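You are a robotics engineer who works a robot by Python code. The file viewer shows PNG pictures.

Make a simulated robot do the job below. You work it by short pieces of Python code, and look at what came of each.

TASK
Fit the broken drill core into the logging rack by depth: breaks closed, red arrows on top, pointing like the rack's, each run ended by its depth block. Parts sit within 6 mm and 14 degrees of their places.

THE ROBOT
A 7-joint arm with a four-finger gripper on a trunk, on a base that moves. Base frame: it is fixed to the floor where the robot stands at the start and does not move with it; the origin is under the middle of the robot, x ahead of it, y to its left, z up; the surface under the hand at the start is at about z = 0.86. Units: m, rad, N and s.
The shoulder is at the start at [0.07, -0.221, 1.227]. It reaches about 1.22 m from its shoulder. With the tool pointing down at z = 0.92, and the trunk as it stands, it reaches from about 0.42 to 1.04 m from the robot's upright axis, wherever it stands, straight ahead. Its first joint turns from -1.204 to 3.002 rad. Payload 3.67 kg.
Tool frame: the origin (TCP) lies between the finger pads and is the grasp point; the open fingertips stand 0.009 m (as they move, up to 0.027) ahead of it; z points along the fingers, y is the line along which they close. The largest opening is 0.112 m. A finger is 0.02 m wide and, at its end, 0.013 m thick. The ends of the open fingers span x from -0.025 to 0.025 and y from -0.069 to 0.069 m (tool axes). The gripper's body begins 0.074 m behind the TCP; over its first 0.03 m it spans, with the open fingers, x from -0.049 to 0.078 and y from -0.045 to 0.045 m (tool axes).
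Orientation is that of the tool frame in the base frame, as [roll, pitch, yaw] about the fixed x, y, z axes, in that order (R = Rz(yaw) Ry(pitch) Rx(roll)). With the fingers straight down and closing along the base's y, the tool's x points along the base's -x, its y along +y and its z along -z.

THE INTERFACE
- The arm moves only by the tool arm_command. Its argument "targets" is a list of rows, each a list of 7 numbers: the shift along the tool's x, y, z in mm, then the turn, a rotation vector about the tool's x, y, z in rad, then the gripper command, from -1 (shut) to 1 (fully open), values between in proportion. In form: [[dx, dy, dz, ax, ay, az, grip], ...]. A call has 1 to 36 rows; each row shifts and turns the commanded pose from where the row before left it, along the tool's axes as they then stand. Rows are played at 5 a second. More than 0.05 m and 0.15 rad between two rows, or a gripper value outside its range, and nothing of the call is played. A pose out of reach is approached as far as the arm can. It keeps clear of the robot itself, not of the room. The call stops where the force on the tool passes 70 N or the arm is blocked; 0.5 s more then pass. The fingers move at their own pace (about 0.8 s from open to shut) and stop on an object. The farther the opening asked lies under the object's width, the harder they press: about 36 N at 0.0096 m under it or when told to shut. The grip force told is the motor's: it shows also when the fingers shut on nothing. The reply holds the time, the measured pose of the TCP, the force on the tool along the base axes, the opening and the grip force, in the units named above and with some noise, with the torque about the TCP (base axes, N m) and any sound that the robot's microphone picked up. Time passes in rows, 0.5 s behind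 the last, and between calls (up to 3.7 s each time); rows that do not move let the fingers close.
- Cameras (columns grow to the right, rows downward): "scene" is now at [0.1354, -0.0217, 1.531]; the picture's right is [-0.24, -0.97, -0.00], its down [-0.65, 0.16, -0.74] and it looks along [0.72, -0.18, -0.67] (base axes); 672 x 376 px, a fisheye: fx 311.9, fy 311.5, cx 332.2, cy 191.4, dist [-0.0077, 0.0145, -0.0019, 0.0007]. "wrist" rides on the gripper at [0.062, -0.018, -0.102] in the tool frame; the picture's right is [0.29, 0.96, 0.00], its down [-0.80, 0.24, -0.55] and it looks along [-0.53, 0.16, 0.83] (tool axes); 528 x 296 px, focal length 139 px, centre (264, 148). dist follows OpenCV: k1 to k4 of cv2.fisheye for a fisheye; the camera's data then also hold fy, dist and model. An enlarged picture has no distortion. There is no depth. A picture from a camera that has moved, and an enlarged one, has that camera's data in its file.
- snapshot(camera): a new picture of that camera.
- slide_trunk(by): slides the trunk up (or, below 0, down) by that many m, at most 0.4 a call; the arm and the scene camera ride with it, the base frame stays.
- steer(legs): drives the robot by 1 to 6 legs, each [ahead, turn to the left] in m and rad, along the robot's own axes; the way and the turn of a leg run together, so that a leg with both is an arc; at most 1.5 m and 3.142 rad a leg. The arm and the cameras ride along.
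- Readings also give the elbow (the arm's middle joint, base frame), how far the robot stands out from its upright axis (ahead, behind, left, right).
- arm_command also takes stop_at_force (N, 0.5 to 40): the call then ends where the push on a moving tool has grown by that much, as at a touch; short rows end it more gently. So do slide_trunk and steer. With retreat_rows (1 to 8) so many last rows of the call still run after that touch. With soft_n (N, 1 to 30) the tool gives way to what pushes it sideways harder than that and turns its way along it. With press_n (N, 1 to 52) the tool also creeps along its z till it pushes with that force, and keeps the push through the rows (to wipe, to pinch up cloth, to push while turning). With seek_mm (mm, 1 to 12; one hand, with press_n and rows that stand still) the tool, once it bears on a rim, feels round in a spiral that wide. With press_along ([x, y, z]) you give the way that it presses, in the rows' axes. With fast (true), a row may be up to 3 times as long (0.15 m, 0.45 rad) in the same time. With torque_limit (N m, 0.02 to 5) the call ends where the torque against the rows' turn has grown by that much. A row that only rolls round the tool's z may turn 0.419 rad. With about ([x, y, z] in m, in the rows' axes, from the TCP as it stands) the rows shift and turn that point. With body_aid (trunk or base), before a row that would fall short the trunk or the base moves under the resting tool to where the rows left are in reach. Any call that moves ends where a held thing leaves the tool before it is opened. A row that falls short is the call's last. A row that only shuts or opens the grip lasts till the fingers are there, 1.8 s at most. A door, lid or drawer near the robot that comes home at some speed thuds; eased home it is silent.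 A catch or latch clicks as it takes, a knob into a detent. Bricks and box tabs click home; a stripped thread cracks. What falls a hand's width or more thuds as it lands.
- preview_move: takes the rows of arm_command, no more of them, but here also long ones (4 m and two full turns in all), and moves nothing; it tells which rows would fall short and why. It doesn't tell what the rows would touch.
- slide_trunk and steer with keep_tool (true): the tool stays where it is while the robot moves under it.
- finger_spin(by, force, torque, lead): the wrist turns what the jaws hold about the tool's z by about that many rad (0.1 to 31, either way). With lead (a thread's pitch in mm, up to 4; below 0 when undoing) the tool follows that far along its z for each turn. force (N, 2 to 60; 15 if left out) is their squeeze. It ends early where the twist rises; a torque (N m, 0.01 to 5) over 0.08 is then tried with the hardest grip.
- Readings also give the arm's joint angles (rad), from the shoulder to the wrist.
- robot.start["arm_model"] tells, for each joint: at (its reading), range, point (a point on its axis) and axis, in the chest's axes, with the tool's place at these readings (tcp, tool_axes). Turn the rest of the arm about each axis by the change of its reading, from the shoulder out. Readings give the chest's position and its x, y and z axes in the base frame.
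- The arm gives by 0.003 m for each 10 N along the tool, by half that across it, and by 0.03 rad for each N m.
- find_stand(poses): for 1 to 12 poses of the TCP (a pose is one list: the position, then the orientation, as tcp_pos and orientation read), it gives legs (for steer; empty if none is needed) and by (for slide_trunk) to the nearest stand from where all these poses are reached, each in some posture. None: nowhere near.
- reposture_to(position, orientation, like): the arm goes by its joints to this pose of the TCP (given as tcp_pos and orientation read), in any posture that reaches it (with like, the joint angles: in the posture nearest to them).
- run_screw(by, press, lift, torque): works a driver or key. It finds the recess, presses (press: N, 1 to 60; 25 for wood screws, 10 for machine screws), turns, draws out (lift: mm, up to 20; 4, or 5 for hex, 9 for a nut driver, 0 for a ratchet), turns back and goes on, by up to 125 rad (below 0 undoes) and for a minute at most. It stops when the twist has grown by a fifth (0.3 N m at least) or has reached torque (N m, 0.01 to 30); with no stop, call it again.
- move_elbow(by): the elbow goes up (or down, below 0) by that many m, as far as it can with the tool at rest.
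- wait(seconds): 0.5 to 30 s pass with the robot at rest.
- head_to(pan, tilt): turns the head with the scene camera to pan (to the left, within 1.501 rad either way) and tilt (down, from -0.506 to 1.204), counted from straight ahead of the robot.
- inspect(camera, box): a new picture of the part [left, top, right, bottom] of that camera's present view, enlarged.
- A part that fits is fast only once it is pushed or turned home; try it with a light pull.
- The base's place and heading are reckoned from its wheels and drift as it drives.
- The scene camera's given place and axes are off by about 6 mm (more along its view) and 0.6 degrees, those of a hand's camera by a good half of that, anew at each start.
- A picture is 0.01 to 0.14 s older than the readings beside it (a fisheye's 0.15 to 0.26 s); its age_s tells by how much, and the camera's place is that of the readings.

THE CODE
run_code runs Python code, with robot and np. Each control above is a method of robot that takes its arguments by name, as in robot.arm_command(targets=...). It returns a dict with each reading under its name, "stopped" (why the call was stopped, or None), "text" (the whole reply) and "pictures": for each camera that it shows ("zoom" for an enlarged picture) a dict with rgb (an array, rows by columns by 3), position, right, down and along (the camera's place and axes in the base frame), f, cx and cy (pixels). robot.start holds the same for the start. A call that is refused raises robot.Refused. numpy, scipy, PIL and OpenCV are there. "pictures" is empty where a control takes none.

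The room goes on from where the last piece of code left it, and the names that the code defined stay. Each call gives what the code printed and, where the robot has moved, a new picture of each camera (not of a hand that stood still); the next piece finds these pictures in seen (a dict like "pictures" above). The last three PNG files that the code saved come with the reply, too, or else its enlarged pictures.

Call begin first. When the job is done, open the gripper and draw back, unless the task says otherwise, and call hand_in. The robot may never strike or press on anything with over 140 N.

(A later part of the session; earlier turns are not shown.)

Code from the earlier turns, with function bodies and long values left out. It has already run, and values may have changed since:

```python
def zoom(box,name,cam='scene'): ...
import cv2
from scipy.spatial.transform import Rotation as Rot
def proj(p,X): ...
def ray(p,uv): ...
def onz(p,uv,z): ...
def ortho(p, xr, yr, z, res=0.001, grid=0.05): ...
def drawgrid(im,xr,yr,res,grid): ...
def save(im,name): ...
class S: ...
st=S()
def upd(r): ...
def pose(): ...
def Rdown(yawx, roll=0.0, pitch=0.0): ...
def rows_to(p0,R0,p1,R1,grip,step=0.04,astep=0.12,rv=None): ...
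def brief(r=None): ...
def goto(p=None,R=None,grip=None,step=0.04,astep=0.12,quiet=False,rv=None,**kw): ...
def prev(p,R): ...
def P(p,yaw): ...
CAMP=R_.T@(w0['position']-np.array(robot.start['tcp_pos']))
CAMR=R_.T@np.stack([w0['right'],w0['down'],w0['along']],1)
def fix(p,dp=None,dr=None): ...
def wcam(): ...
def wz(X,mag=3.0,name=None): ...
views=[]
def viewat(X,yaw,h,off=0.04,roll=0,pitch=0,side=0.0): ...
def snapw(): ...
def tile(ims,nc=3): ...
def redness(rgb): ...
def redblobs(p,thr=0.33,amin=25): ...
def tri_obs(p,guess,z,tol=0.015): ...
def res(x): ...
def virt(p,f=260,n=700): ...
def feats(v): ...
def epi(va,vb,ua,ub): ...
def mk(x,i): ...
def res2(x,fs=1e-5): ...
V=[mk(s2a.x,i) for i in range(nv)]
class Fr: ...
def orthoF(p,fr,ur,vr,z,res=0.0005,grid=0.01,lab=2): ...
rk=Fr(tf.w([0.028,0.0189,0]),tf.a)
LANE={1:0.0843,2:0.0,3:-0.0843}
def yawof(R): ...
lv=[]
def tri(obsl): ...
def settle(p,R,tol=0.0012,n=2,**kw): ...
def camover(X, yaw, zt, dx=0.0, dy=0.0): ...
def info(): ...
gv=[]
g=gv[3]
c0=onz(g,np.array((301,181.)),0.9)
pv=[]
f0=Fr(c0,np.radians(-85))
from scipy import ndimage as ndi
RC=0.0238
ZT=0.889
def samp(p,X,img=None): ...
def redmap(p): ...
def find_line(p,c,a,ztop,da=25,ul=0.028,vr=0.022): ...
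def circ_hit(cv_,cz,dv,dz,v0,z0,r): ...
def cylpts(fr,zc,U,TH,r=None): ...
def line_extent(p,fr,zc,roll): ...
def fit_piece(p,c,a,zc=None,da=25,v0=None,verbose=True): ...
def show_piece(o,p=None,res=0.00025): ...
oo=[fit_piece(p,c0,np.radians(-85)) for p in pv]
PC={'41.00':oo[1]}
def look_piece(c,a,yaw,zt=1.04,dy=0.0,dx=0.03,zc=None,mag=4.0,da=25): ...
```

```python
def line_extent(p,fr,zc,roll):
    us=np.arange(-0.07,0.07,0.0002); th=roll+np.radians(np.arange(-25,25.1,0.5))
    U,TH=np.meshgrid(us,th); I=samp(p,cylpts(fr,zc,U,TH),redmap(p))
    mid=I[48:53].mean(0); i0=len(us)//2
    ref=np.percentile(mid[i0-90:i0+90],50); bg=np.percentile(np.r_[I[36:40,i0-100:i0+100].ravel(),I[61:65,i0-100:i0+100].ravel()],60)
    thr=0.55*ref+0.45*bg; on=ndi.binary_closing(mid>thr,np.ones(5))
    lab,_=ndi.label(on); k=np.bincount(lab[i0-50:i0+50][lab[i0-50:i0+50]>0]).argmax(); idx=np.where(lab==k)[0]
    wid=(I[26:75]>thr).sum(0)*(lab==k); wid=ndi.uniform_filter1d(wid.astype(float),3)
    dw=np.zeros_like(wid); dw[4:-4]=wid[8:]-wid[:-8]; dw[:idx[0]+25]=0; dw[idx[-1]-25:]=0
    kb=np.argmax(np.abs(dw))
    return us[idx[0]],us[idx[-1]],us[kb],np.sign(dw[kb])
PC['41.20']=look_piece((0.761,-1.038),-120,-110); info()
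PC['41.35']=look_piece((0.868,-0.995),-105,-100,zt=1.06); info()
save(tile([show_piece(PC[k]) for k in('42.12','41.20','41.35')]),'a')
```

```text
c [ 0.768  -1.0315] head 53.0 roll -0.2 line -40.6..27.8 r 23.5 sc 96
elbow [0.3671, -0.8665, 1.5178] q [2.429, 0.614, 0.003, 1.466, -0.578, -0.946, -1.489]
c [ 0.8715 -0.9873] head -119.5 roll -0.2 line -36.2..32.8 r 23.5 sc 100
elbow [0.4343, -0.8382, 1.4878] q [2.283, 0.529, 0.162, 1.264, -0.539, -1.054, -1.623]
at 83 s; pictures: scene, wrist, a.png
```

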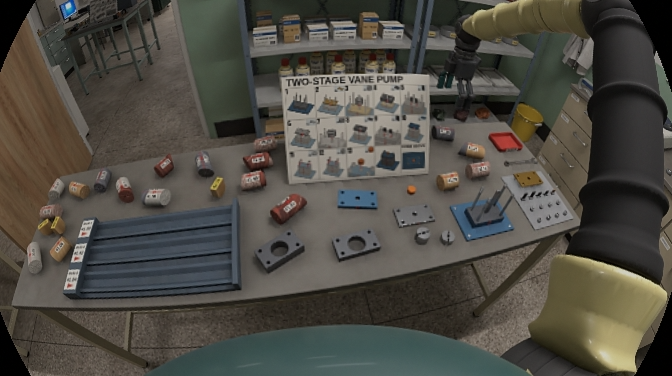

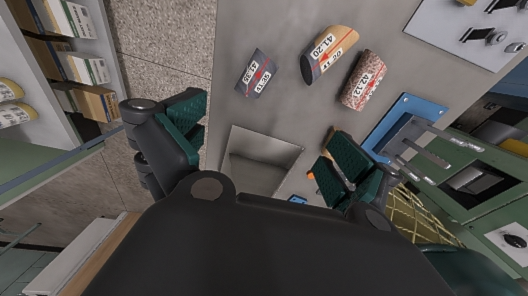

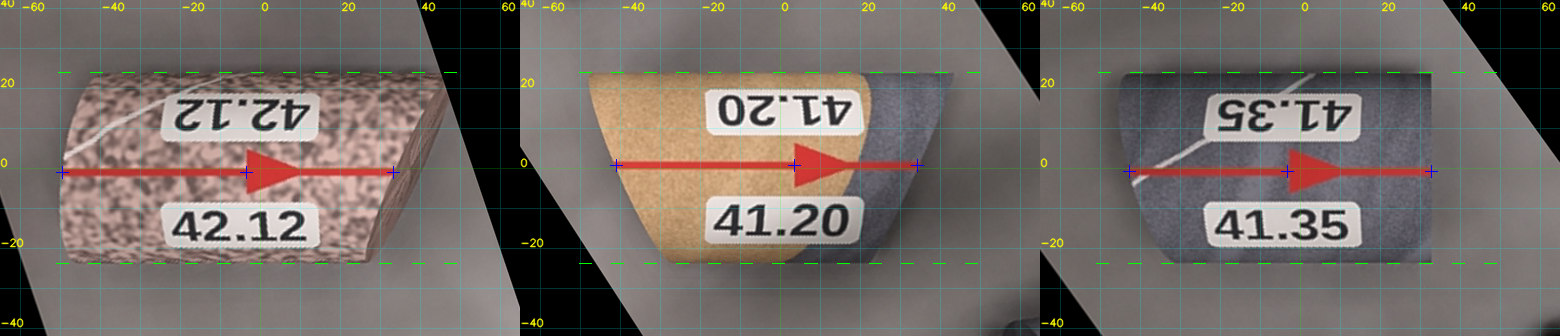

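```python
def lane_fit(p,fr,us,span=0.02,dzs=(0,)):
    out=[]
    cu,cv_,cz=fr.l(p['position'])
    for u in us:
        vs=np.arange(-0.16,0.16,0.0001); U,Vv=np.meshgrid(np.arange(u-0.008,u+0.008,0.0005),vs)
        X=fr.w(np.stack([U,Vv,np.full_like(U,0.88)],-1)); I=samp(p,X)
        okm=ndi.minimum_filter1d(((I[...,2]>I[...,0]*1.08)|((I.sum(-1)<110)&(I.sum(-1)>0))).all(1).astype(float),15)
        g=np.abs(ndi.gaussian_filter1d(np.log(I.mean(-1)+20).mean(1),4,order=1))*okm
        g=np.sqrt(np.minimum(g,0.02))
        E=np.array([(l+s*a,z) for l in LANE.values() for s in(-1,1) for a,z in((0.011,0.8747),(0.0212,0.8855),(0.030,0.8855))])
        offs=np.arange(-span,span,0.0001)
        sc=np.array([np.interp(cv_+(E[:,0]+o-cv_)*(cz-0.88)/(cz-E[:,1]),vs,g).sum() for o in offs])
        out.append((u,offs[sc.argmax()],sc.max(),np.median(sc)))
    return np.array(out)
print(np.round(lane_fit(lv[1],rk,[0.3,0.34,0.38]),4)); print(np.round(lane_fit(lv[0],rk,[0.3,0.34,0.38,0.42]),4)); print(np.round(lane_fit(V[1],rk,[0.015,0.03]),4)); print(np.round(lane_fit(V[9],rk,[0.03,0.08,0.12]),4))
goto([0.66,-0.85,1.13],Rdown(np.radians(-100)),quiet=True)
goto([0.62,-0.4,1.13],Rdown(np.radians(-150))); info()
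goto(rk.w([0.33,0,1.08]),Rdown(np.radians(170))); info()
upd(robot.wait(seconds=0.5))
a=wz(rk.w([0.33,-0.03,0.88]),1.3)
save(orthoF(a,rk,(0.1,0.5),(-0.15,0.15),0.9007,0.0005),'a')
```

```text
[[0.3    0.0038 1.8317 0.6385]
 [0.34   0.0038 2.073  0.5749]
 [0.38   0.0038 2.1981 0.5706]]
[[0.3    0.0037 1.2694 0.5042]
 [0.34   0.0037 1.7924 0.5818]
 [0.38   0.0037 1.8708 0.5739]
 [0.42   0.0037 2.0089 0.5853]]
[[ 1.5000e-02 -1.0000e-04  2.3016e+00  5.4080e-01]
 [ 3.0000e-02 -2.0000e-04  2.2442e+00  5.7710e-01]]
[[ 3.0000e-02 -1.0000e-04  1.4477e+00  3.9950e-01]
 [ 8.0000e-02  1.0000e-04  1.3711e+00  3.5300e-01]
 [ 1.2000e-01  2.0000e-04  1.0588e+00  2.9410e-01]]
t 89.2 tcp [ 0.622  -0.399   1.1305] yawx -150.0 z [-0.005  0.006 -1.   ] F [0.6, -0.8, 0.6] w 0.112 gf 0.1 stop None
elbow [0.306, -0.4706, 1.7093] q [2.88, -0.127, 0.41, 2.196, 0.028, -0.656, -0.323]
t 93.9 tcp [ 0.695  -0.117   1.0752] yawx 169.9 z [ 0.001 -0.002 -1.   ] F [0.1, -0.5, -0.5] w 0.112 gf 0.1 stop None
elbow [0.5331, -0.4918, 1.5493] q [2.307, -0.141, 1.037, 1.754, -0.803, -0.965, 1.403]
at 94 s; pictures: scene, wrist, a.png
```

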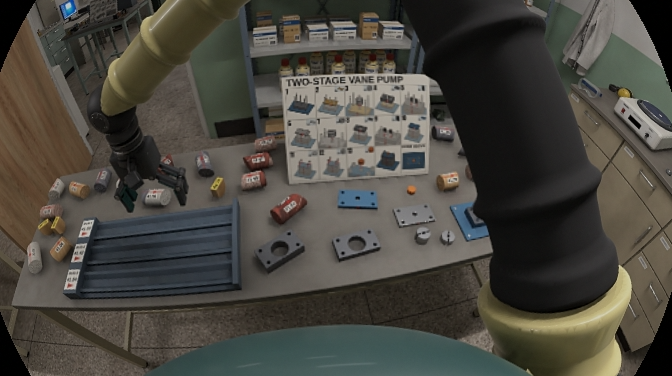

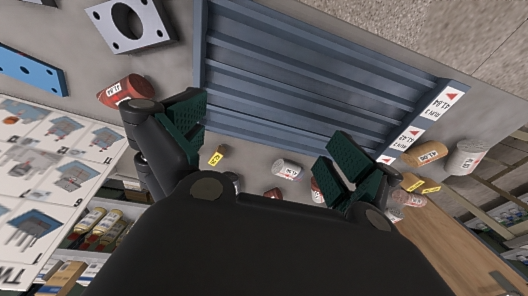

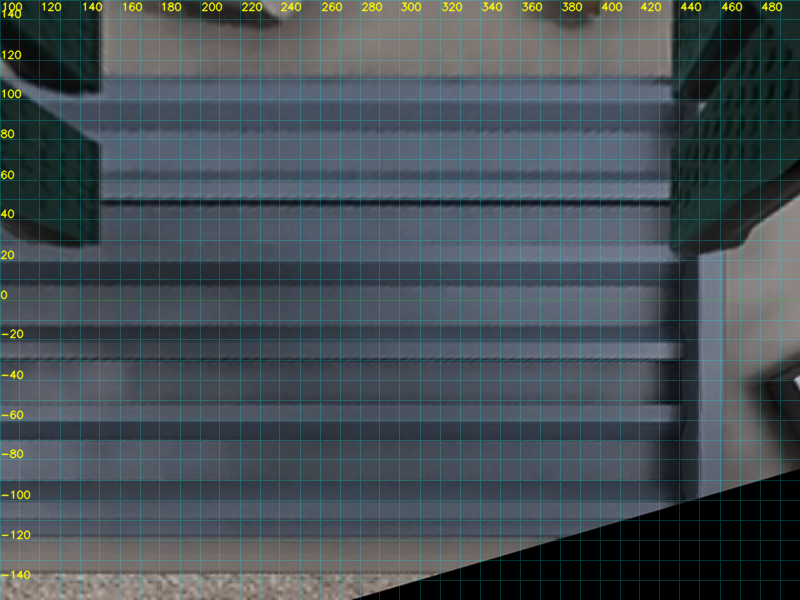

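```python
print(np.round(lane_fit(a,rk,[0.16,0.22,0.28,0.34,0.40]),4))
def gw(w): return float(np.clip(w/0.056-1,-1,1))
def setgrip(w,n=2):
    st.grip=gw(w) if w is not None else -1.0
    r=upd(robot.arm_command(targets=[[0,0,0,0,0,0,st.grip]]*n)); return r
setgrip(0.048); brief()
Ry=Rdown(np.radians(-190))
T=rk.w([0.27,0.175,0.96]); print(T)
goto(T+[0,0,0.04],Ry); info()
upd(robot.wait(seconds=0.5))
b=snapw()
save(orthoF(b,rk,(0.15,0.45),(0.0,0.25),0.865,0.0005),'a')
```

```text
[[0.16   0.0026 1.9058 0.6557]
 [0.22   0.0025 1.8349 0.6198]
 [0.28   0.0025 1.7499 0.5931]
 [0.34   0.0024 1.8831 0.6121]
 [0.4    0.0024 2.0211 0.5882]]
t 95.3 tcp [ 0.6947 -0.1165  1.0747] yawx 169.9 z [ 0.001 -0.002 -1.   ] F [1.2, -0.6, -0.2] w 0.0482 gf 0.0 stop None
[ 0.87951133 -0.0922573   0.96      ]
t 97.0 tcp [ 0.8783 -0.096   1.0033] yawx 169.9 z [-0.003 -0.002 -1.   ] F [-0.9, 0.2, 0.3] w 0.0482 gf 0.0 stop None
elbow [0.6058, -0.4436, 1.4187] q [2.023, -0.272, 0.939, 1.23, -0.822, -1.108, 1.138]
at 97 s; pictures: scene, wrist, a.png
```

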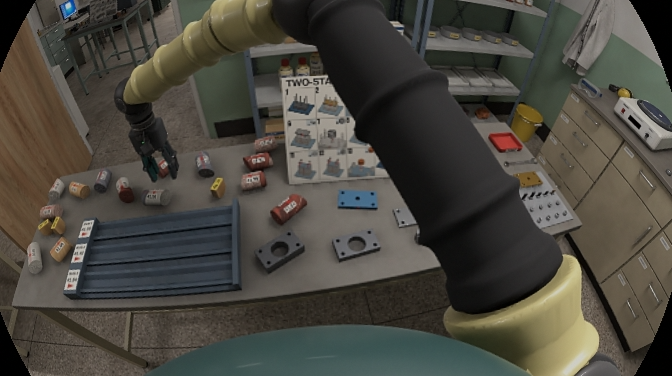

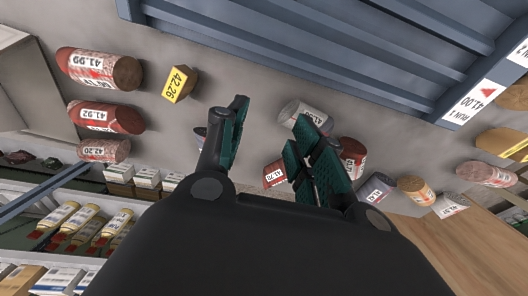

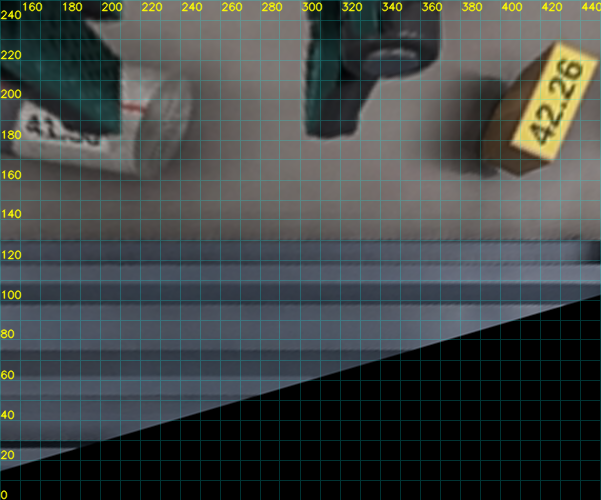

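```python
T=rk.w([0.314,0.185,0.96]); goto(T,Ry,quiet=True); settle(T,Ry)
T[2]=0.90; goto(T,Ry,stop_at_force=5); 
T[2]=0.88; r=goto(T,Ry,step=0.001,stop_at_force=2.5); print(r['text'])
r=upd(robot.wait(seconds=1.0)); print(r['tcp_pos'],r['mean force'])
p,R=pose(); goto(p+[0,0,0.12],R)
```

```text
t 102.2 tcp [ 0.8838 -0.1399  0.8995] yawx 170.1 z [-0.004  0.005 -1.   ] F [-1.0, 0.2, 0.4] w 0.0482 gf 0.1 stop None
t 105.4 tcp [ 0.8798 -0.1344  0.8873] yawx 170.1 z [-0.003  0.003 -1.   ] F [-1.0, -0.6, 1.3] w 0.0482 gf 0.0 stop stopped in row 13: the force on the tool changed by as much as was asked; the commanded pose now lies on the row's line, as far along as the tool got
time_s: 105.4
tcp_pos: [0.8798, -0.1344, 0.8873]
orientation: [3.139, -0.004, 2.969]
contact_force: [-1.0, -0.6, 1.3]
torque: [0.01, -0.01, 0.02]
width: 0.0482
gripper_force: 0.0
joint angles: [1.908, -0.257, 0.833, 1.269, -0.89, -0.962, 1.141]
elbow: [0.6276, -0.4576, 1.3625]
joints allow a turn about the tool's z of: [2.094, -4.189]
trunk travel left (down, up): [-0.671, 0.169]
robot x, y, heading: [0.1084, -0.285, -0.209]
stands out: [0.79, 0.28, 0.367, 0.303]
chest position: [0.1054, -0.2824, 1.2235]
chest axes: [[0.9788, -0.2046, -0.0001], [0.2046, 0.9788, 0.0], [0.0001, 0.0, 1.0]]
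head pan, tilt: [-0.15, 0.852]
stopped in row 13: the force on the tool changed by as much as was asked; the commanded pose now lies on the row's line, as far along as the tool got
[0.8804, -0.1362, 0.8871] [0.17, -0.08, 0.41]
t 107.9 tcp [ 0.8773 -0.1359  1.0082] yawx 170.1 z [-0.004  0.005 -1.   ] F [0.4, 0.9, -0.5] w 0.0482 gf 0.0 stop None
at 108 s; pictures: scene, wrist
```

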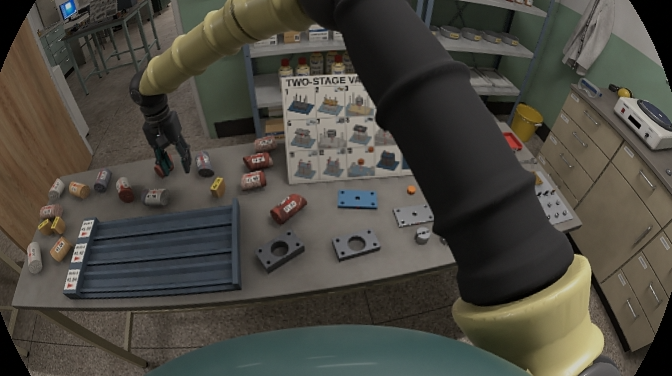

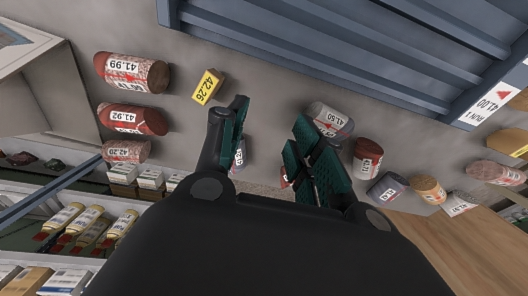

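```python
def show(tag,r): print(tag,r['time_s'],np.round(np.array(r['tcp_pos'])*1000,1),r['orientation'],r['chest position'])
for i in range(4): show('wait',upd(robot.wait(seconds=0.5)))
def rel(d,n=1,tail=0):
    p,R=pose(); rows=[list(map(float,R.T@np.array(d,float)/n))+[0,0,0,st.grip]]*n+[[0,0,0,0,0,0,st.grip]]*tail
    return upd(robot.arm_command(targets=rows))
for d in ([0,0,0],[0,0,2],[0,0,2],[0,0,-4],[0,2,0],[0,2,0],[0,-4,0],[-60,0,0],[60,0,0]):
    show(str(d),rel(d,2)); show('   w',upd(robot.wait(seconds=1.0)))
```

```text
wait 108.4 [ 877.2 -135.9 1008.4] [3.137, -0.005, 2.969] [0.1059, -0.2821, 1.2217]
wait 108.9 [ 877.1 -135.9 1008.5] [3.137, -0.005, 2.969] [0.1058, -0.2822, 1.2217]
wait 109.4 [ 877.1 -136.  1008.5] [3.137, -0.005, 2.969] [0.1059, -0.2822, 1.2217]
wait 110.0 [ 877.1 -136.  1008.4] [3.137, -0.005, 2.969] [0.1059, -0.2822, 1.2217]
[0, 0, 0] 110.4 [ 877.1 -136.  1008.4] [3.137, -0.005, 2.969] [0.1059, -0.2822, 1.2217]
   w 111.4 [ 877.1 -136.  1008.4] [3.137, -0.005, 2.969] [0.1059, -0.2822, 1.2217]
[0, 0, 2] 112.1 [ 876.3 -136.8 1010.3] [3.137, -0.005, 2.969] [0.1058, -0.2822, 1.2217]
   w 113.1 [ 876.4 -136.7 1010.3] [3.137, -0.005, 2.969] [0.1058, -0.2822, 1.2217]
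[0, 0, 2] 114.0 [ 878.  -135.1 1012.6] [3.137, -0.005, 2.969] [0.1059, -0.2822, 1.2217]
   w 115.0 [ 878.  -135.2 1012.7] [3.137, -0.005, 2.969] [0.1059, -0.2822, 1.2217]
[0, 0, -4] 115.6 [ 878.6 -135.9 1006.4] [3.137, -0.005, 2.969] [0.1059, -0.2821, 1.2217]
   w 116.6 [ 878.5 -135.9 1006.4] [3.137, -0.005, 2.969] [0.1059, -0.2822, 1.2217]
[0, 2, 0] 117.3 [ 879.5 -132.9 1006.9] [3.137, -0.005, 2.967] [0.1059, -0.2823, 1.2217]
   w 118.3 [ 879.3 -132.8 1006.8] [3.137, -0.005, 2.969] [0.1059, -0.2822, 1.2217]
[0, 2, 0] 119.0 [ 880.9 -131.4 1008.4] [3.137, -0.005, 2.969] [0.1059, -0.282, 1.2217]
   w 120.0 [ 880.8 -131.5 1008.3] [3.137, -0.005, 2.969] [0.1059, -0.2822, 1.2217]
[0, -4, 0] 120.7 [ 880.2 -136.3 1007.8] [3.137, -0.005, 2.969] [0.1059, -0.2823, 1.2217]
   w 121.7 [ 880.6 -136.2 1007.6] [3.137, -0.005, 2.969] [0.1059, -0.2822, 1.2217]
[-60, 0, 0] 122.6 [ 819.6 -136.3 1005.9] [3.138, -0.002, 2.967] [0.1063, -0.2821, 1.2234]
   w 123.6 [ 819.6 -136.3 1006.1] [3.137, -0.005, 2.967] [0.1058, -0.2819, 1.2234]
[60, 0, 0] 124.4 [ 880.1 -135.3 1009.9] [3.139, -0.006, 2.966] [0.1051, -0.2817, 1.2234]
   w 125.4 [ 880.  -135.4 1009.7] [3.137, -0.005, 2.968] [0.1054, -0.2818, 1.2234]
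at 125 s; pictures: scene, wrist
```

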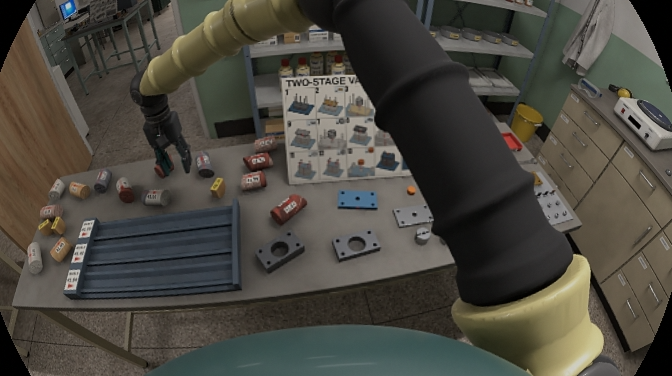

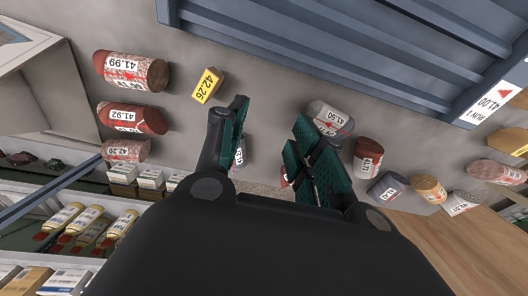

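```python
for v in views[:6]:
    p,R=v['tool']; print(np.round((v['raw']['position']-(p+R@CAMP))*1000,1))
def yellow(p,z):
    f=p['rgb'].astype(float); m=((f[...,1]>0.8*f[...,0])&(f[...,2]<0.68*f[...,1])&(f[...,0]>120)).astype(np.uint8)
    m=ndi.binary_fill_holes(ndi.binary_closing(m,np.ones((5,5))))
    lab,n=ndi.label(m); k=np.argmax(np.bincount(lab[lab>0])); pts=np.argwhere(lab==k)[:,::-1]+0.5
    hull=cv2.convexHull(pts.astype(np.float32))[:,0]; W=onz(p,hull.astype(float),z)[:,:2]
    m=cv2.moments((W*1000).astype(np.float32)); return np.array([m['m10'],m['m01']])/m['m00']
Bc=rk.w([0.40,0.195,0.91])
p,R=camover(Bc,170,1.02,0.03); goto(p,R)
for d in ([0,0,0],[0,0,2],[0,0,-2],[0,2,0],[0,2,0],[0,-4,0],[2,0,0],[-2,0,0],[0,0,1],[0,0,-1]):
    rel(d,2); upd(robot.wait(seconds=0.5)); z=wz(Bc,5)
    print(d,np.round(pose()[0]*1000,1),np.round(z['position']*1000,1),np.round(yellow(z,0.912),1))
save(z['rgb'],'a')
```

```text
[-0.9  0.1  0.1]
[-0.6 -0.1  1. ]
[ 1.7 -1.3  0.3]
[ 0.4 -1.   0.3]
[ 0.7 -0.7  1.3]
[-0.8  0.1  0.9]
t 126.9 tcp [ 0.9115 -0.2098  1.019 ] yawx 170.1 z [ 0.001 -0.005 -1.   ] F [0.1, 0.3, 0.5] w 0.0482 gf 0.1 stop None
[0, 0, 0] [ 910.6 -207.7 1018.4] [ 846.6 -219.3 1125.9] [ 864.1 -224. ]
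[0, 0, 2] [ 910.3 -210.  1019.2] [ 847.1 -220.4 1126.7] [ 865.5 -223.5]
[0, 0, -2] [ 910.7 -209.4 1016. ] [ 847.7 -220.8 1124.2] [ 865.9 -224.3]
[0, 2, 0] [ 911.3 -207.6 1015.7] [ 847.9 -220.2 1123.5] [ 865.2 -224.8]
[0, 2, 0] [ 908.4 -206.  1017.5] [ 846.2 -217.9 1125.1] [ 865.3 -224.1]
[0, -4, 0] [ 910.4 -209.4 1017. ] [ 847.2 -220.6 1125.1] [ 865.3 -224.2]
[2, 0, 0] [ 912.3 -209.7 1016.7] [ 847.7 -220.8 1123.5] [ 864.4 -223.8]
[-2, 0, 0] [ 909.3 -209.9 1016.7] [ 846.2 -220.7 1124.8] [ 864.8 -223.2]
[0, 0, 1] [ 909.8 -210.9 1016.9] [ 846.  -220.7 1125.3] [ 864.6 -223.2]
[0, 0, -1] [ 910.  -211.  1016.6] [ 846.2 -220.8 1125. ] [ 864.6 -223.2]
at 139 s; pictures: scene, wrist, a.png
```

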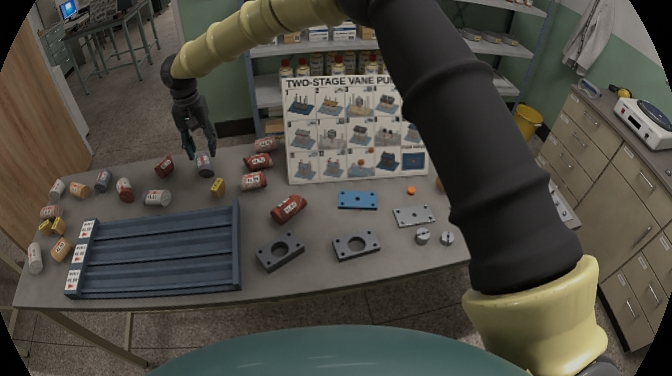

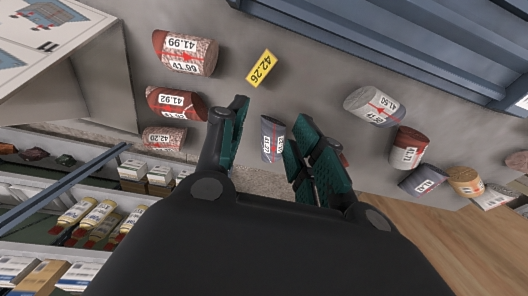

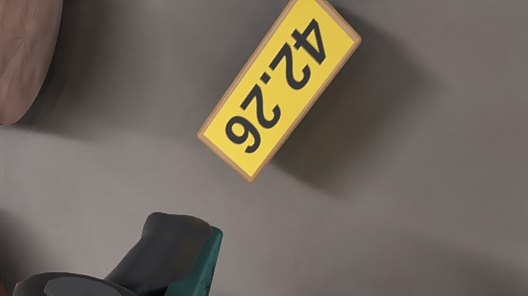

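```python
CAMP=np.array([0.0618,-0.0184,-0.1017])
def meas(r): return np.array(r['tcp_pos'],float), Rot.from_euler('xyz',r['orientation']).as_matrix()
def reset_est(r=None):
    st.p,st.R=meas(r or st.r); st.P=0.0013**2; st.Q=0.004**2
def fuse(r):
    pm,Rm=meas(r)
    if np.linalg.norm(pm-st.p)>0.008: print('  ! pose off by',np.round((pm-st.p)*1000,1)); st.P+=0.01**2
    k=st.P/(st.P+0.0013**2); st.p=st.p+k*(pm-st.p); st.P*=1-k
    e=Rot.from_matrix(st.R.T@Rm).as_rotvec()
    if np.linalg.norm(e)>0.03: print('  ! turn off by',np.round(e,3)); st.Q+=0.05**2
    k=st.Q/(st.Q+0.004**2); st.R=st.R@Rot.from_rotvec(k*e).as_matrix(); st.Q*=1-k
def pose(): return st.p.copy(),st.R.copy()
def play(rows,**kw):
    r=upd(robot.arm_command(targets=rows,**kw)); dist=0;ang=0
    n=len(rows)
    for row in rows:
        st.p=st.p+st.R@np.array(row[:3])/1000; st.R=st.R@Rot.from_rotvec(row[3:6]).as_matrix(); dist+=np.linalg.norm(row[:3])/1000; ang+=np.linalg.norm(row[3:6])
    if r['stopped']: reset_est(r)
    elif dist>0 or ang>0:
        st.P+=0.0003**2+(0.004*dist)**2; st.Q+=0.0007**2+(0.001*ang)**2; fuse(r)
    return r
def goto(p=None,R=None,grip=None,step=0.04,astep=0.12,quiet=False,rv=None,**kw):
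    p0,R0=pose()
    p=p0 if p is None else np.array(p,float); R=R0 if R is None else R
    if grip is not None: st.grip=grip
    rows=rows_to(p0,R0,p,R,st.grip,step,astep,rv)
    for i in range(0,len(rows),36):
        r=play(rows[i:i+36],**kw)
        if r['stopped']: break
    if not quiet or r['stopped']: brief()
    return r
def setgrip(w,n=2):
    st.grip=gw(w); return play([[0,0,0,0,0,0,st.grip]]*n)
def turn_to(yaw,p=None,**kw):
    # picks the way round that keeps joint 7 in range
    p0,R0=pose(); d=(np.radians(yaw)-yawof(R0)+np.pi)%(2*np.pi)-np.pi; q7=st.r['joint angles'][6]
    if abs(q7-d)>2.9: d-=np.sign(d)*2*np.pi
    R=Rdown(np.radians(yaw))
    if abs(d)>2.8:
        goto(None if p is None else (p0+np.array(p))/2,Rdown(yawof(R0)+d/2),quiet=True,**kw)
    return goto(p,R,quiet=True,**kw)
reset_est()
GZ=0.014
def grasp_pose(o,flip,du=-0.002):
    fr=o['fr']; return fr.w([du,0,o['zc']+GZ]),Rdown(fr.a+(np.pi if flip else 0))
def descend(p,R,above=0.05):
    goto(p+[0,0,above],R,quiet=True); goto(p+[0,0,above-0.008],R,quiet=True)
    return goto(p,R,stop_at_force=6,step=0.01)
goto([0.8,-0.25,1.10],Rdown(np.radians(170)),quiet=True)
goto([0.63,-0.45,1.11],Rdown(np.radians(-140)),grip=gw(0.072),quiet=True); info()
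p,R=grasp_pose(PC['41.00'],False)
goto([p[0]-0.02,p[1],1.10],R); info()
goto(p+[0,0,0.05],R); print(np.round(p,4))
a=wz(p,2.0,'a')
o=fit_piece(a,PC['41.00']['fr'].o,PC['41.00']['fr'].a,da=5)
save(show_piece(o),'b')
```

```text
elbow [0.4058, -0.8274, 1.5349] q [2.368, 0.557, 0.935, 2.21, -1.077, -1.105, 0.414]
t 146.1 tcp [ 0.653  -0.8607  1.0991] yawx -95.4 z [ 0.    -0.001 -1.   ] F [-0.4, -0.9, -0.3] w 0.072 gf 0.1 stop None
elbow [0.1967, -1.0092, 1.3635] q [2.405, 1.18, 0.754, 1.915, -1.309, -1.454, -1.087]
t 147.3 tcp [ 0.6746 -0.8657  0.95  ] yawx -95.4 z [-0.002 -0.001 -1.   ] F [0.2, -0.2, -0.2] w 0.072 gf 0.1 stop None
[ 0.6729 -0.8634  0.903 ]
c [ 0.6734 -0.7954] head -89.8 roll -52.5 line 78.2..83.8 r 23.8 sc 0
at 148 s; pictures: scene, wrist, a.png, b.png
```

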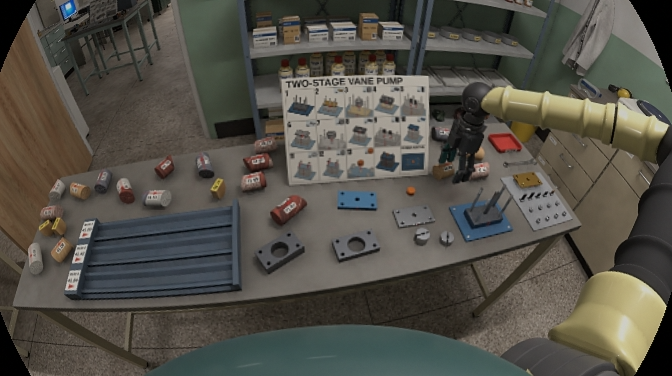

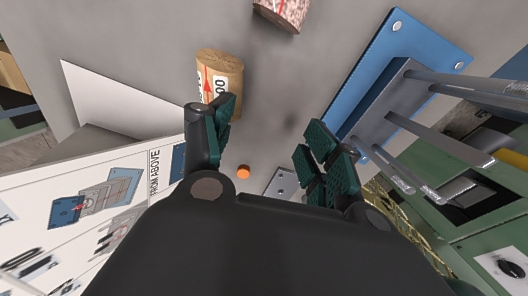

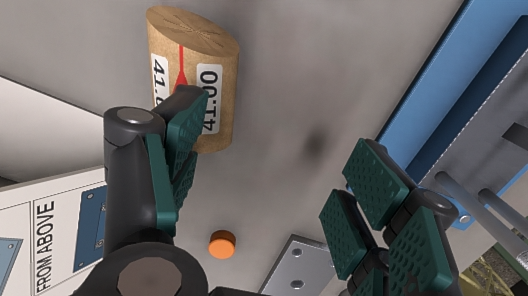

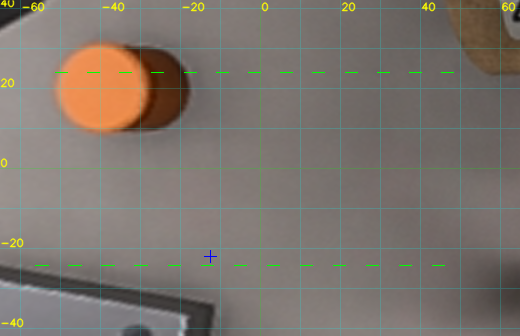

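```python
print(st.r['text'])
z1=zoom([410,110,540,240],'z1')
upd(robot.wait(seconds=1.0))
b=snapw(); print(b['position'],b['along'])
save(tile([ortho(b,(0.55,0.85),(-1.0,-0.7),0.889,0.0006,0.02),ortho(gv[3],(0.55,0.85),(-1.0,-0.7),0.889,0.0006,0.02)],2),'a')
```

```text
time_s: 147.3
tcp_pos: [0.6746, -0.8657, 0.95]
orientation: [3.14, -0.001, -1.665]
contact_force: [0.2, -0.2, -0.2]
torque: [-0.02, -0.01, -0.03]
width: 0.072
gripper_force: 0.1
joint angles: [2.18, 1.124, 0.688, 1.874, -1.417, -1.196, -1.075]
elbow: [0.2476, -1.0064, 1.3441]
joints allow a turn about the tool's z of: [5.934, -1.92]
trunk travel left (down, up): [-0.675, 0.165]
robot x, y, heading: [0.1084, -0.285, -0.209]
stands out: [0.741, 0.28, 0.3, 0.777]
chest position: [0.1056, -0.2833, 1.2262]
chest axes: [[0.9788, -0.2048, -0.0004], [0.2048, 0.9788, 0.0012], [0.0001, -0.0012, 1.0]]
head pan, tilt: [-0.15, 0.852]
z1 (672, 672, 3) {'position': array([ 0.2316, -0.3225,  1.5205]), 'right': array([-0.3483, -0.9374, -0.001 ]), 'down': array([-0.7054,  0.2628, -0.6583]), 'along': array([ 0.6173, -0.2286, -0.7528]), 'f': 1212.0, 'cx': -309.3, 'cy': 415.4, 'age_s': 0.202}
[ 0.6900011  -0.92846078  1.05752457] [-0.10609927  0.55062736 -0.82798095]
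at 149 s; pictures: scene, wrist, z1.png, a.png
```

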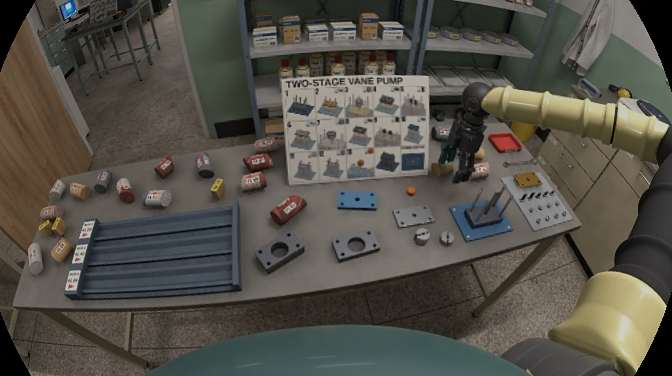

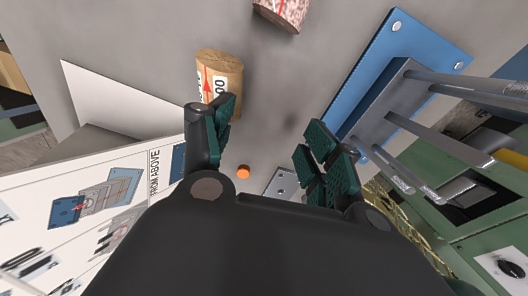

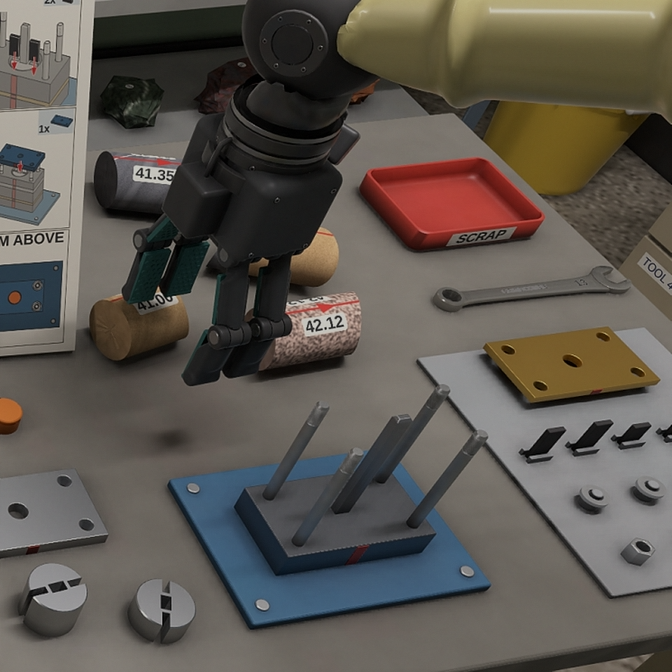

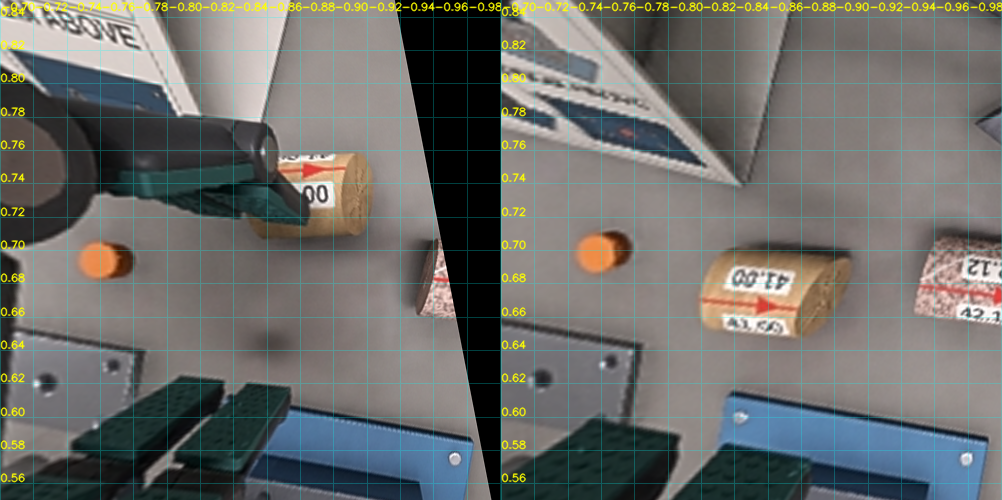

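```python
goto(pose()[0]+[0,0,0.10],quiet=True)
r=upd(robot.move_elbow(by=0.25)); info()
o=look_piece((0.733,-0.868),-88,-95,zt=1.05,dx=0.045,mag=3.5); PC['41.00']=o
a=snapw()
save(tile([show_piece(o),o['view']['rgb']],2),'a')
save(ortho(a,(0.62,0.95),(-1.05,-0.72),0.865,0.0005,0.02),'b')
save(cv2.resize(a['rgb'],None,fx=2,fy=2,interpolation=cv2.INTER_CUBIC),'c')
```

```text
elbow [0.343, -0.7847, 1.6142] q [2.616, 0.435, -0.133, 1.881, -0.466, -0.71, -1.663]
c [ 0.731  -0.8855] head -87.2 roll 22.4 line -31.4..22.6 r 23.5 sc 57
at 154 s; pictures: scene, wrist, a.png, b.png, c.png
```

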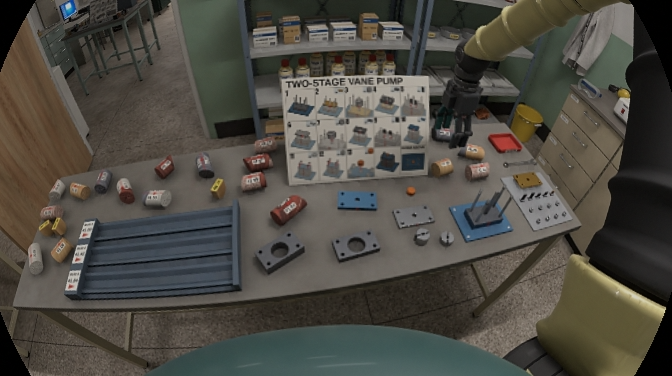

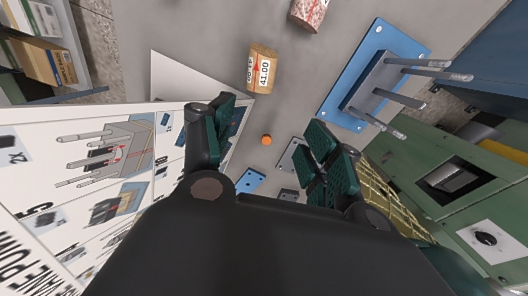

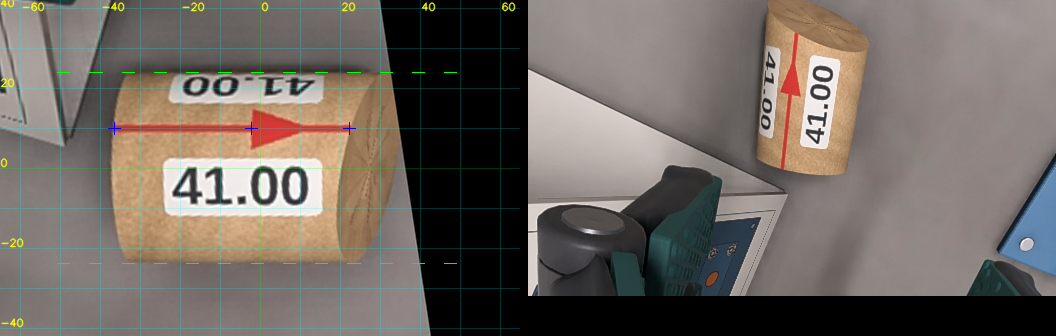

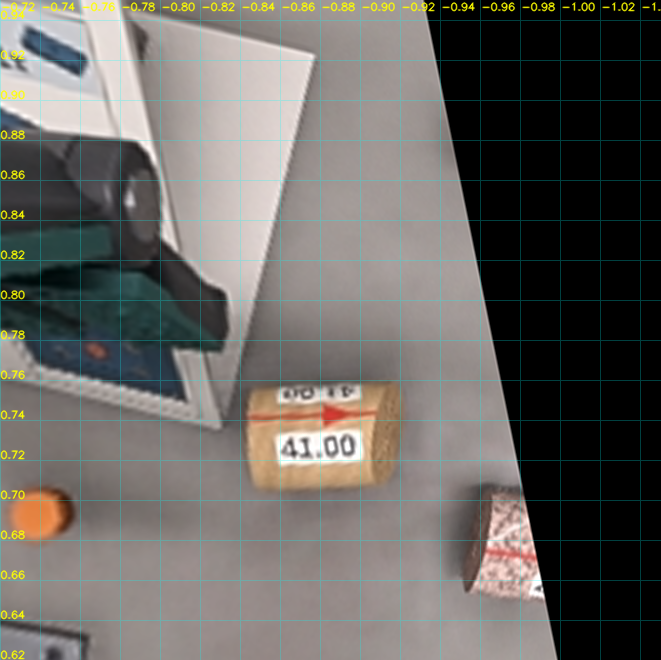

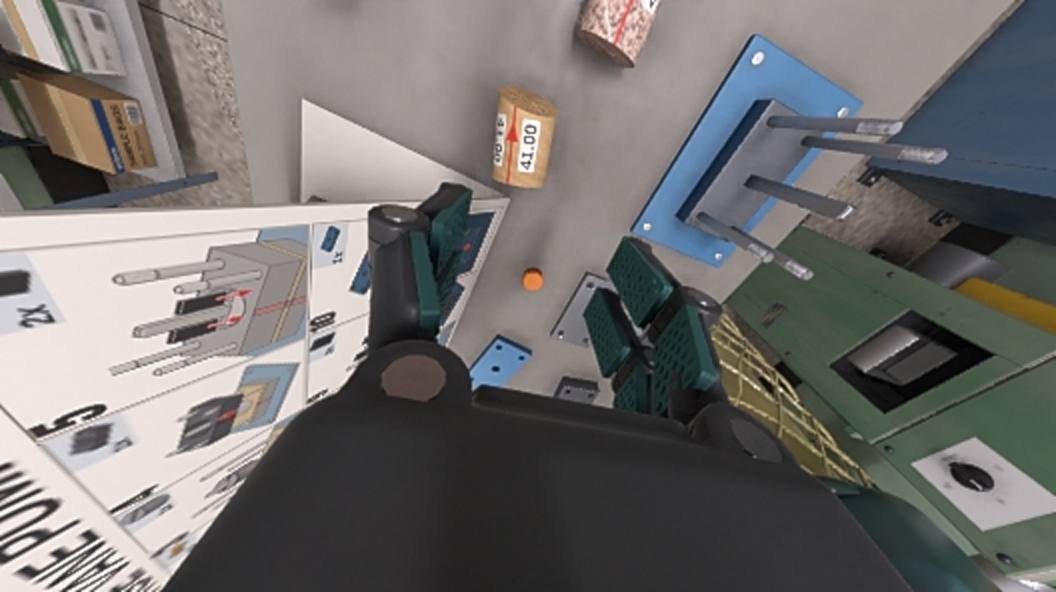

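```python
A0=np.array([0.7365,-0.8305,0]); A1=np.array([0.922,-0.877,0]); n=np.cross(A1-A0,[0,0,1]); n/=np.linalg.norm(n)
for uv in [(508,199),(370,206),(250,211),(120,215),(0,218)]:
    d=ray(a,np.array(uv)/2.); t=((A0-a['position'])@n)/(d@n); print(uv,np.round(a['position']+t*d,3))
g=gv[0]
for uv in [(228,101),(118,112),(60,118),(0,125)]:
    d=ray(g,np.array(uv,float)); t=((A0-g['position'])@n)/(d@n); print(uv,np.round(g['position']+t*d,3))
```

```text
(508, 199) [ 0.737 -0.831  0.872]
(370, 206) [ 0.808 -0.848  1.003]
(250, 211) [ 0.833 -0.855  1.047]
(120, 215) [ 0.848 -0.858  1.073]
(0, 218) [ 0.857 -0.861  1.087]
(228, 101) [ 0.736 -0.83   0.866]
(118, 112) [ 0.828 -0.853  1.03 ]
(60, 118) [ 0.848 -0.858  1.066]
(0, 125) [ 0.86  -0.861  1.09 ]
at 154 s; pictures: none, as the robot has not moved
```

```python
def precheck(o,name=None,tol=0.0025):
    fr=o['fr']; a=wz(fr.w([0,0,o['zc']+0.015]),2.6)
    try: n=fit_piece(a,fr.o,fr.a,o['zc'],da=6)
    except Exception as e:
        save(a['rgb'],'pre'); raise
    if name: save(show_piece(n),name)
    d=fr.l(n['fr'].o); print('  moved (mm)',np.round(d[:2]*1000,1))
    return n,d
o=PC['41.00']; p,R=grasp_pose(o,False,du=0.005)
goto(p+[0,0,0.08],R,quiet=True); goto(p+[0,0,0.045],R,step=0.015)
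n,d=precheck(o,'a')
if np.abs(d[:2]).max()<0.003:
    r=goto(p,R,stop_at_force=5,step=0.01)
```

```text
t 155.8 tcp [ 0.7318 -0.8912  0.9491] yawx -87.0 z [ 0.002  0.004 -1.   ] F [-0.1, 0.2, 0.2] w 0.072 gf 0.1 stop None
c [ 0.7308 -0.8863] head -87.2 roll 24.1 line -31.0..23.0 r 23.5 sc 55
  moved (mm) [ 0.8 -0.2]
t 158.1 tcp [ 0.7322 -0.8883  0.9025] yawx -87.0 z [ 0.002  0.004 -1.   ] F [0.5, 0.2, -0.7] w 0.072 gf 0.1 stop None
at 158 s; pictures: scene, wrist, a.png
```

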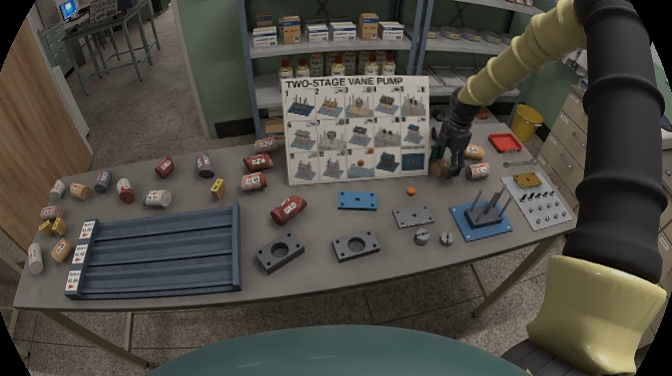

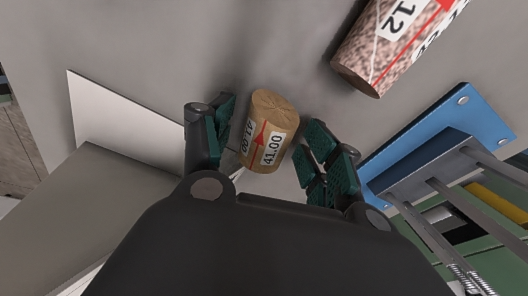

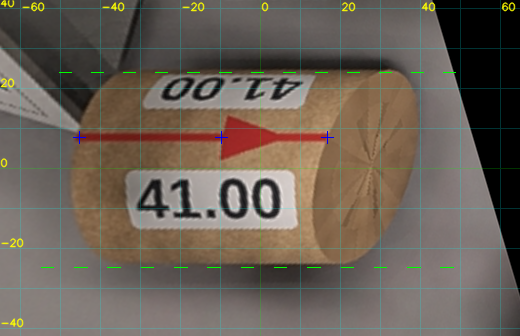

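```python
r0=upd(robot.wait(seconds=0.6)); print(r0['mean force'])
r=setgrip(0.034,2); brief()
a0=wz(pose()[0],2.2)
p,R=pose(); goto(p+[0,0,0.03],R,step=0.01)
r=upd(robot.wait(seconds=0.6)); print(r['mean force'],r['width'])
a1=wz(pose()[0],2.2)
save(tile([a0['rgb'],a1['rgb']],2),'a')
```

```text
[0.21, -0.57, -0.15]
t 159.4 tcp [ 0.7334 -0.888   0.9026] yawx -87.0 z [-0.001 -0.007 -1.   ] F [-0.4, 0.6, 0.3] w 0.0475 gf 35.8 stop None
t 160.4 tcp [ 0.7331 -0.8888  0.9325] yawx -87.0 z [-0.001 -0.007 -1.   ] F [0.8, 0.5, -3.0] w 0.0475 gf 35.6 stop None
[-0.01, 0.06, -2.2] 0.0475
at 161 s; pictures: scene, wrist, a.png
```

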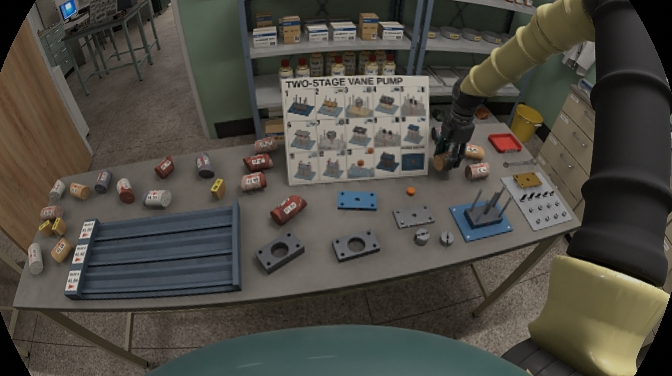

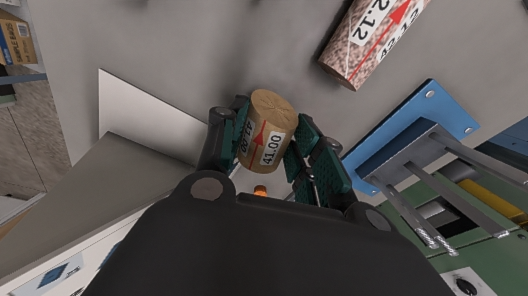

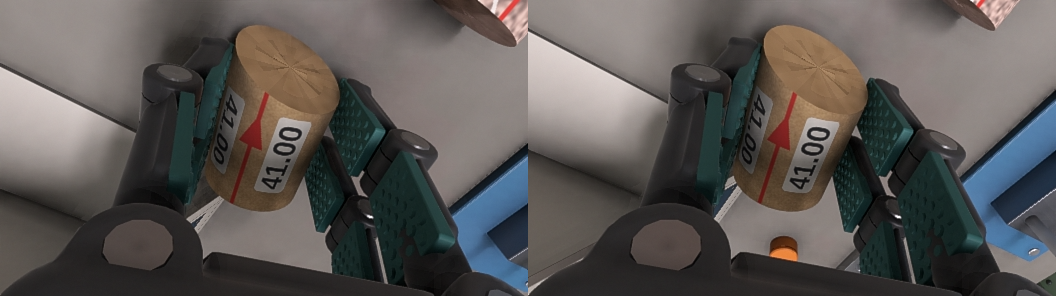

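```python
ZL=0.8747+RC
def tool_from_cam(a):
    r=a['raw']; Rc=np.stack([r['right'],r['down'],r['along']],1); R=Rc@CAMR.T
    return r['position']-R@CAMP,R
def hover_lane(lane,u,yawoff=0.0,h=0.035):
    R=Rdown(rk.a+yawoff); p=rk.w([u,LANE[lane],ZL+GZ+h])
    goto(p+[0,0,0.04],R,quiet=True); goto(p,R,quiet=True,step=0.02); upd(robot.wait(seconds=0.5))
    a=wz(p+R@np.array([0.04,0,0.06]),1.5); s=1 if abs(yawoff)<1 else -1
    lf=lane_fit(a,rk,[u+s*0.06,u+s*0.075],span=0.012); pt,Rt=tool_from_cam(a)
    print('lane',np.round(lf,4).tolist(),'tool by cam',np.round(rk.l(pt),4),'est',np.round(rk.l(pose()[0]),4))
    return a,lf,pt
p,R=pose()
goto([0.68,-0.89,1.02],R,quiet=True); goto([0.66,-0.87,1.10],Rdown(rk.a),quiet=True)
goto([0.66,-0.3,1.10],Rdown(rk.a)); info()
a,lf,pt=hover_lane(1,0.22); info(); brief()
save(a['rgb'],'a')
```

```text
t 167.8 tcp [ 0.6618 -0.3027  1.1025] yawx -100.2 z [ 0.001  0.001 -1.   ] F [-0.4, 0.3, -3.9] w 0.0475 gf 35.6 stop None
elbow [0.3749, -0.4512, 1.6823] q [2.737, -0.182, 0.576, 2.054, -0.124, -0.653, -0.906]
lane [[0.28, -0.0003, 1.7775, 0.5461], [0.295, -0.0003, 1.7978, 0.5607]] tool by cam [0.2196 0.0821 0.9464] est [0.2198 0.0837 0.9468]
elbow [0.6097, -0.4035, 1.3963] q [1.979, -0.342, 0.986, 1.344, -0.944, -1.026, -0.213]
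t 171.5 tcp [ 0.7975 -0.0267  0.946 ] yawx -100.1 z [ 0.001 -0.    -1.   ] F [-0.1, 0.1, -2.7] w 0.0475 gf 35.8 stop None
at 171 s; pictures: scene, wrist, a.png
```

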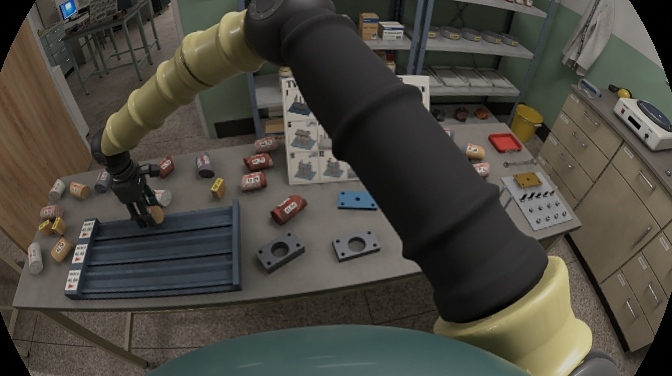

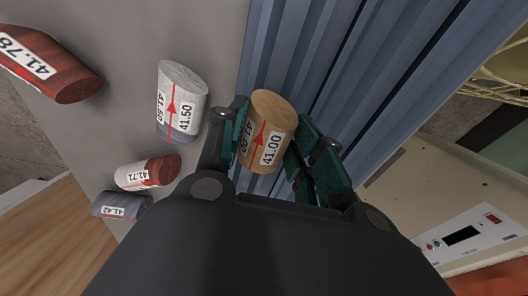

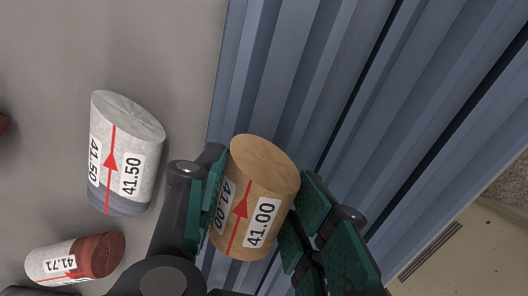

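```python
h=fit_piece(a,pt,rk.a,zc=pt[2]-GZ,da=5); print(rk.l(h['fr'].o)); save(show_piece(h),'a')
def shift(du=0,dv=0,dz=0,**kw):
    p,R=pose(); return goto(p+rk.R@np.array([du,dv,dz]),R,**kw)
def lower_to(z,slow=0.005,f=2.0):
    p,R=pose()
    if p[2]>z+slow:
        r=goto([p[0],p[1],z+slow],R,step=0.005,stop_at_force=4,quiet=True)
        if r['stopped']: return r
    return goto([p[0],p[1],z-0.003],R,step=0.0007,stop_at_force=f,quiet=True)
dv=LANE[1]+lf[:,1].mean()-rk.l(h['fr'].o)[1]; print(dv)
shift(dv=dv,quiet=True)
r=lower_to(ZL+GZ); r=upd(robot.wait(seconds=0.8)); print(r['mean force'],r['torque'],pose()[0])
a=wz(pose()[0],2.0); print(tool_from_cam(a)[0]); save(a['rgb'],'b')
```

```text
c [ 0.7973 -0.0253] head -100.4 roll 21.4 line -30.8..22.2 r 23.8 sc 40
[0.21839211 0.08239942 0.        ]
0.0016005844113978623
t 175.4 tcp [ 0.7999 -0.0282  0.9145] yawx -100.1 z [ 0.001 -0.    -1.   ] F [-1.1, 0.0, -2.4] w 0.0475 gf 35.9 stop stopped in row 7: the force on the tool changed by as much as was asked; the commanded pose now lies on the row's line, as far along as the tool got
[-0.23, 0.02, -2.29] [-0.04, 0.06, -0.03] [ 0.7999 -0.0282  0.9145]
[ 0.80025536 -0.02956974  0.91515525]
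at 176 s; pictures: scene, wrist, a.png, b.png
```

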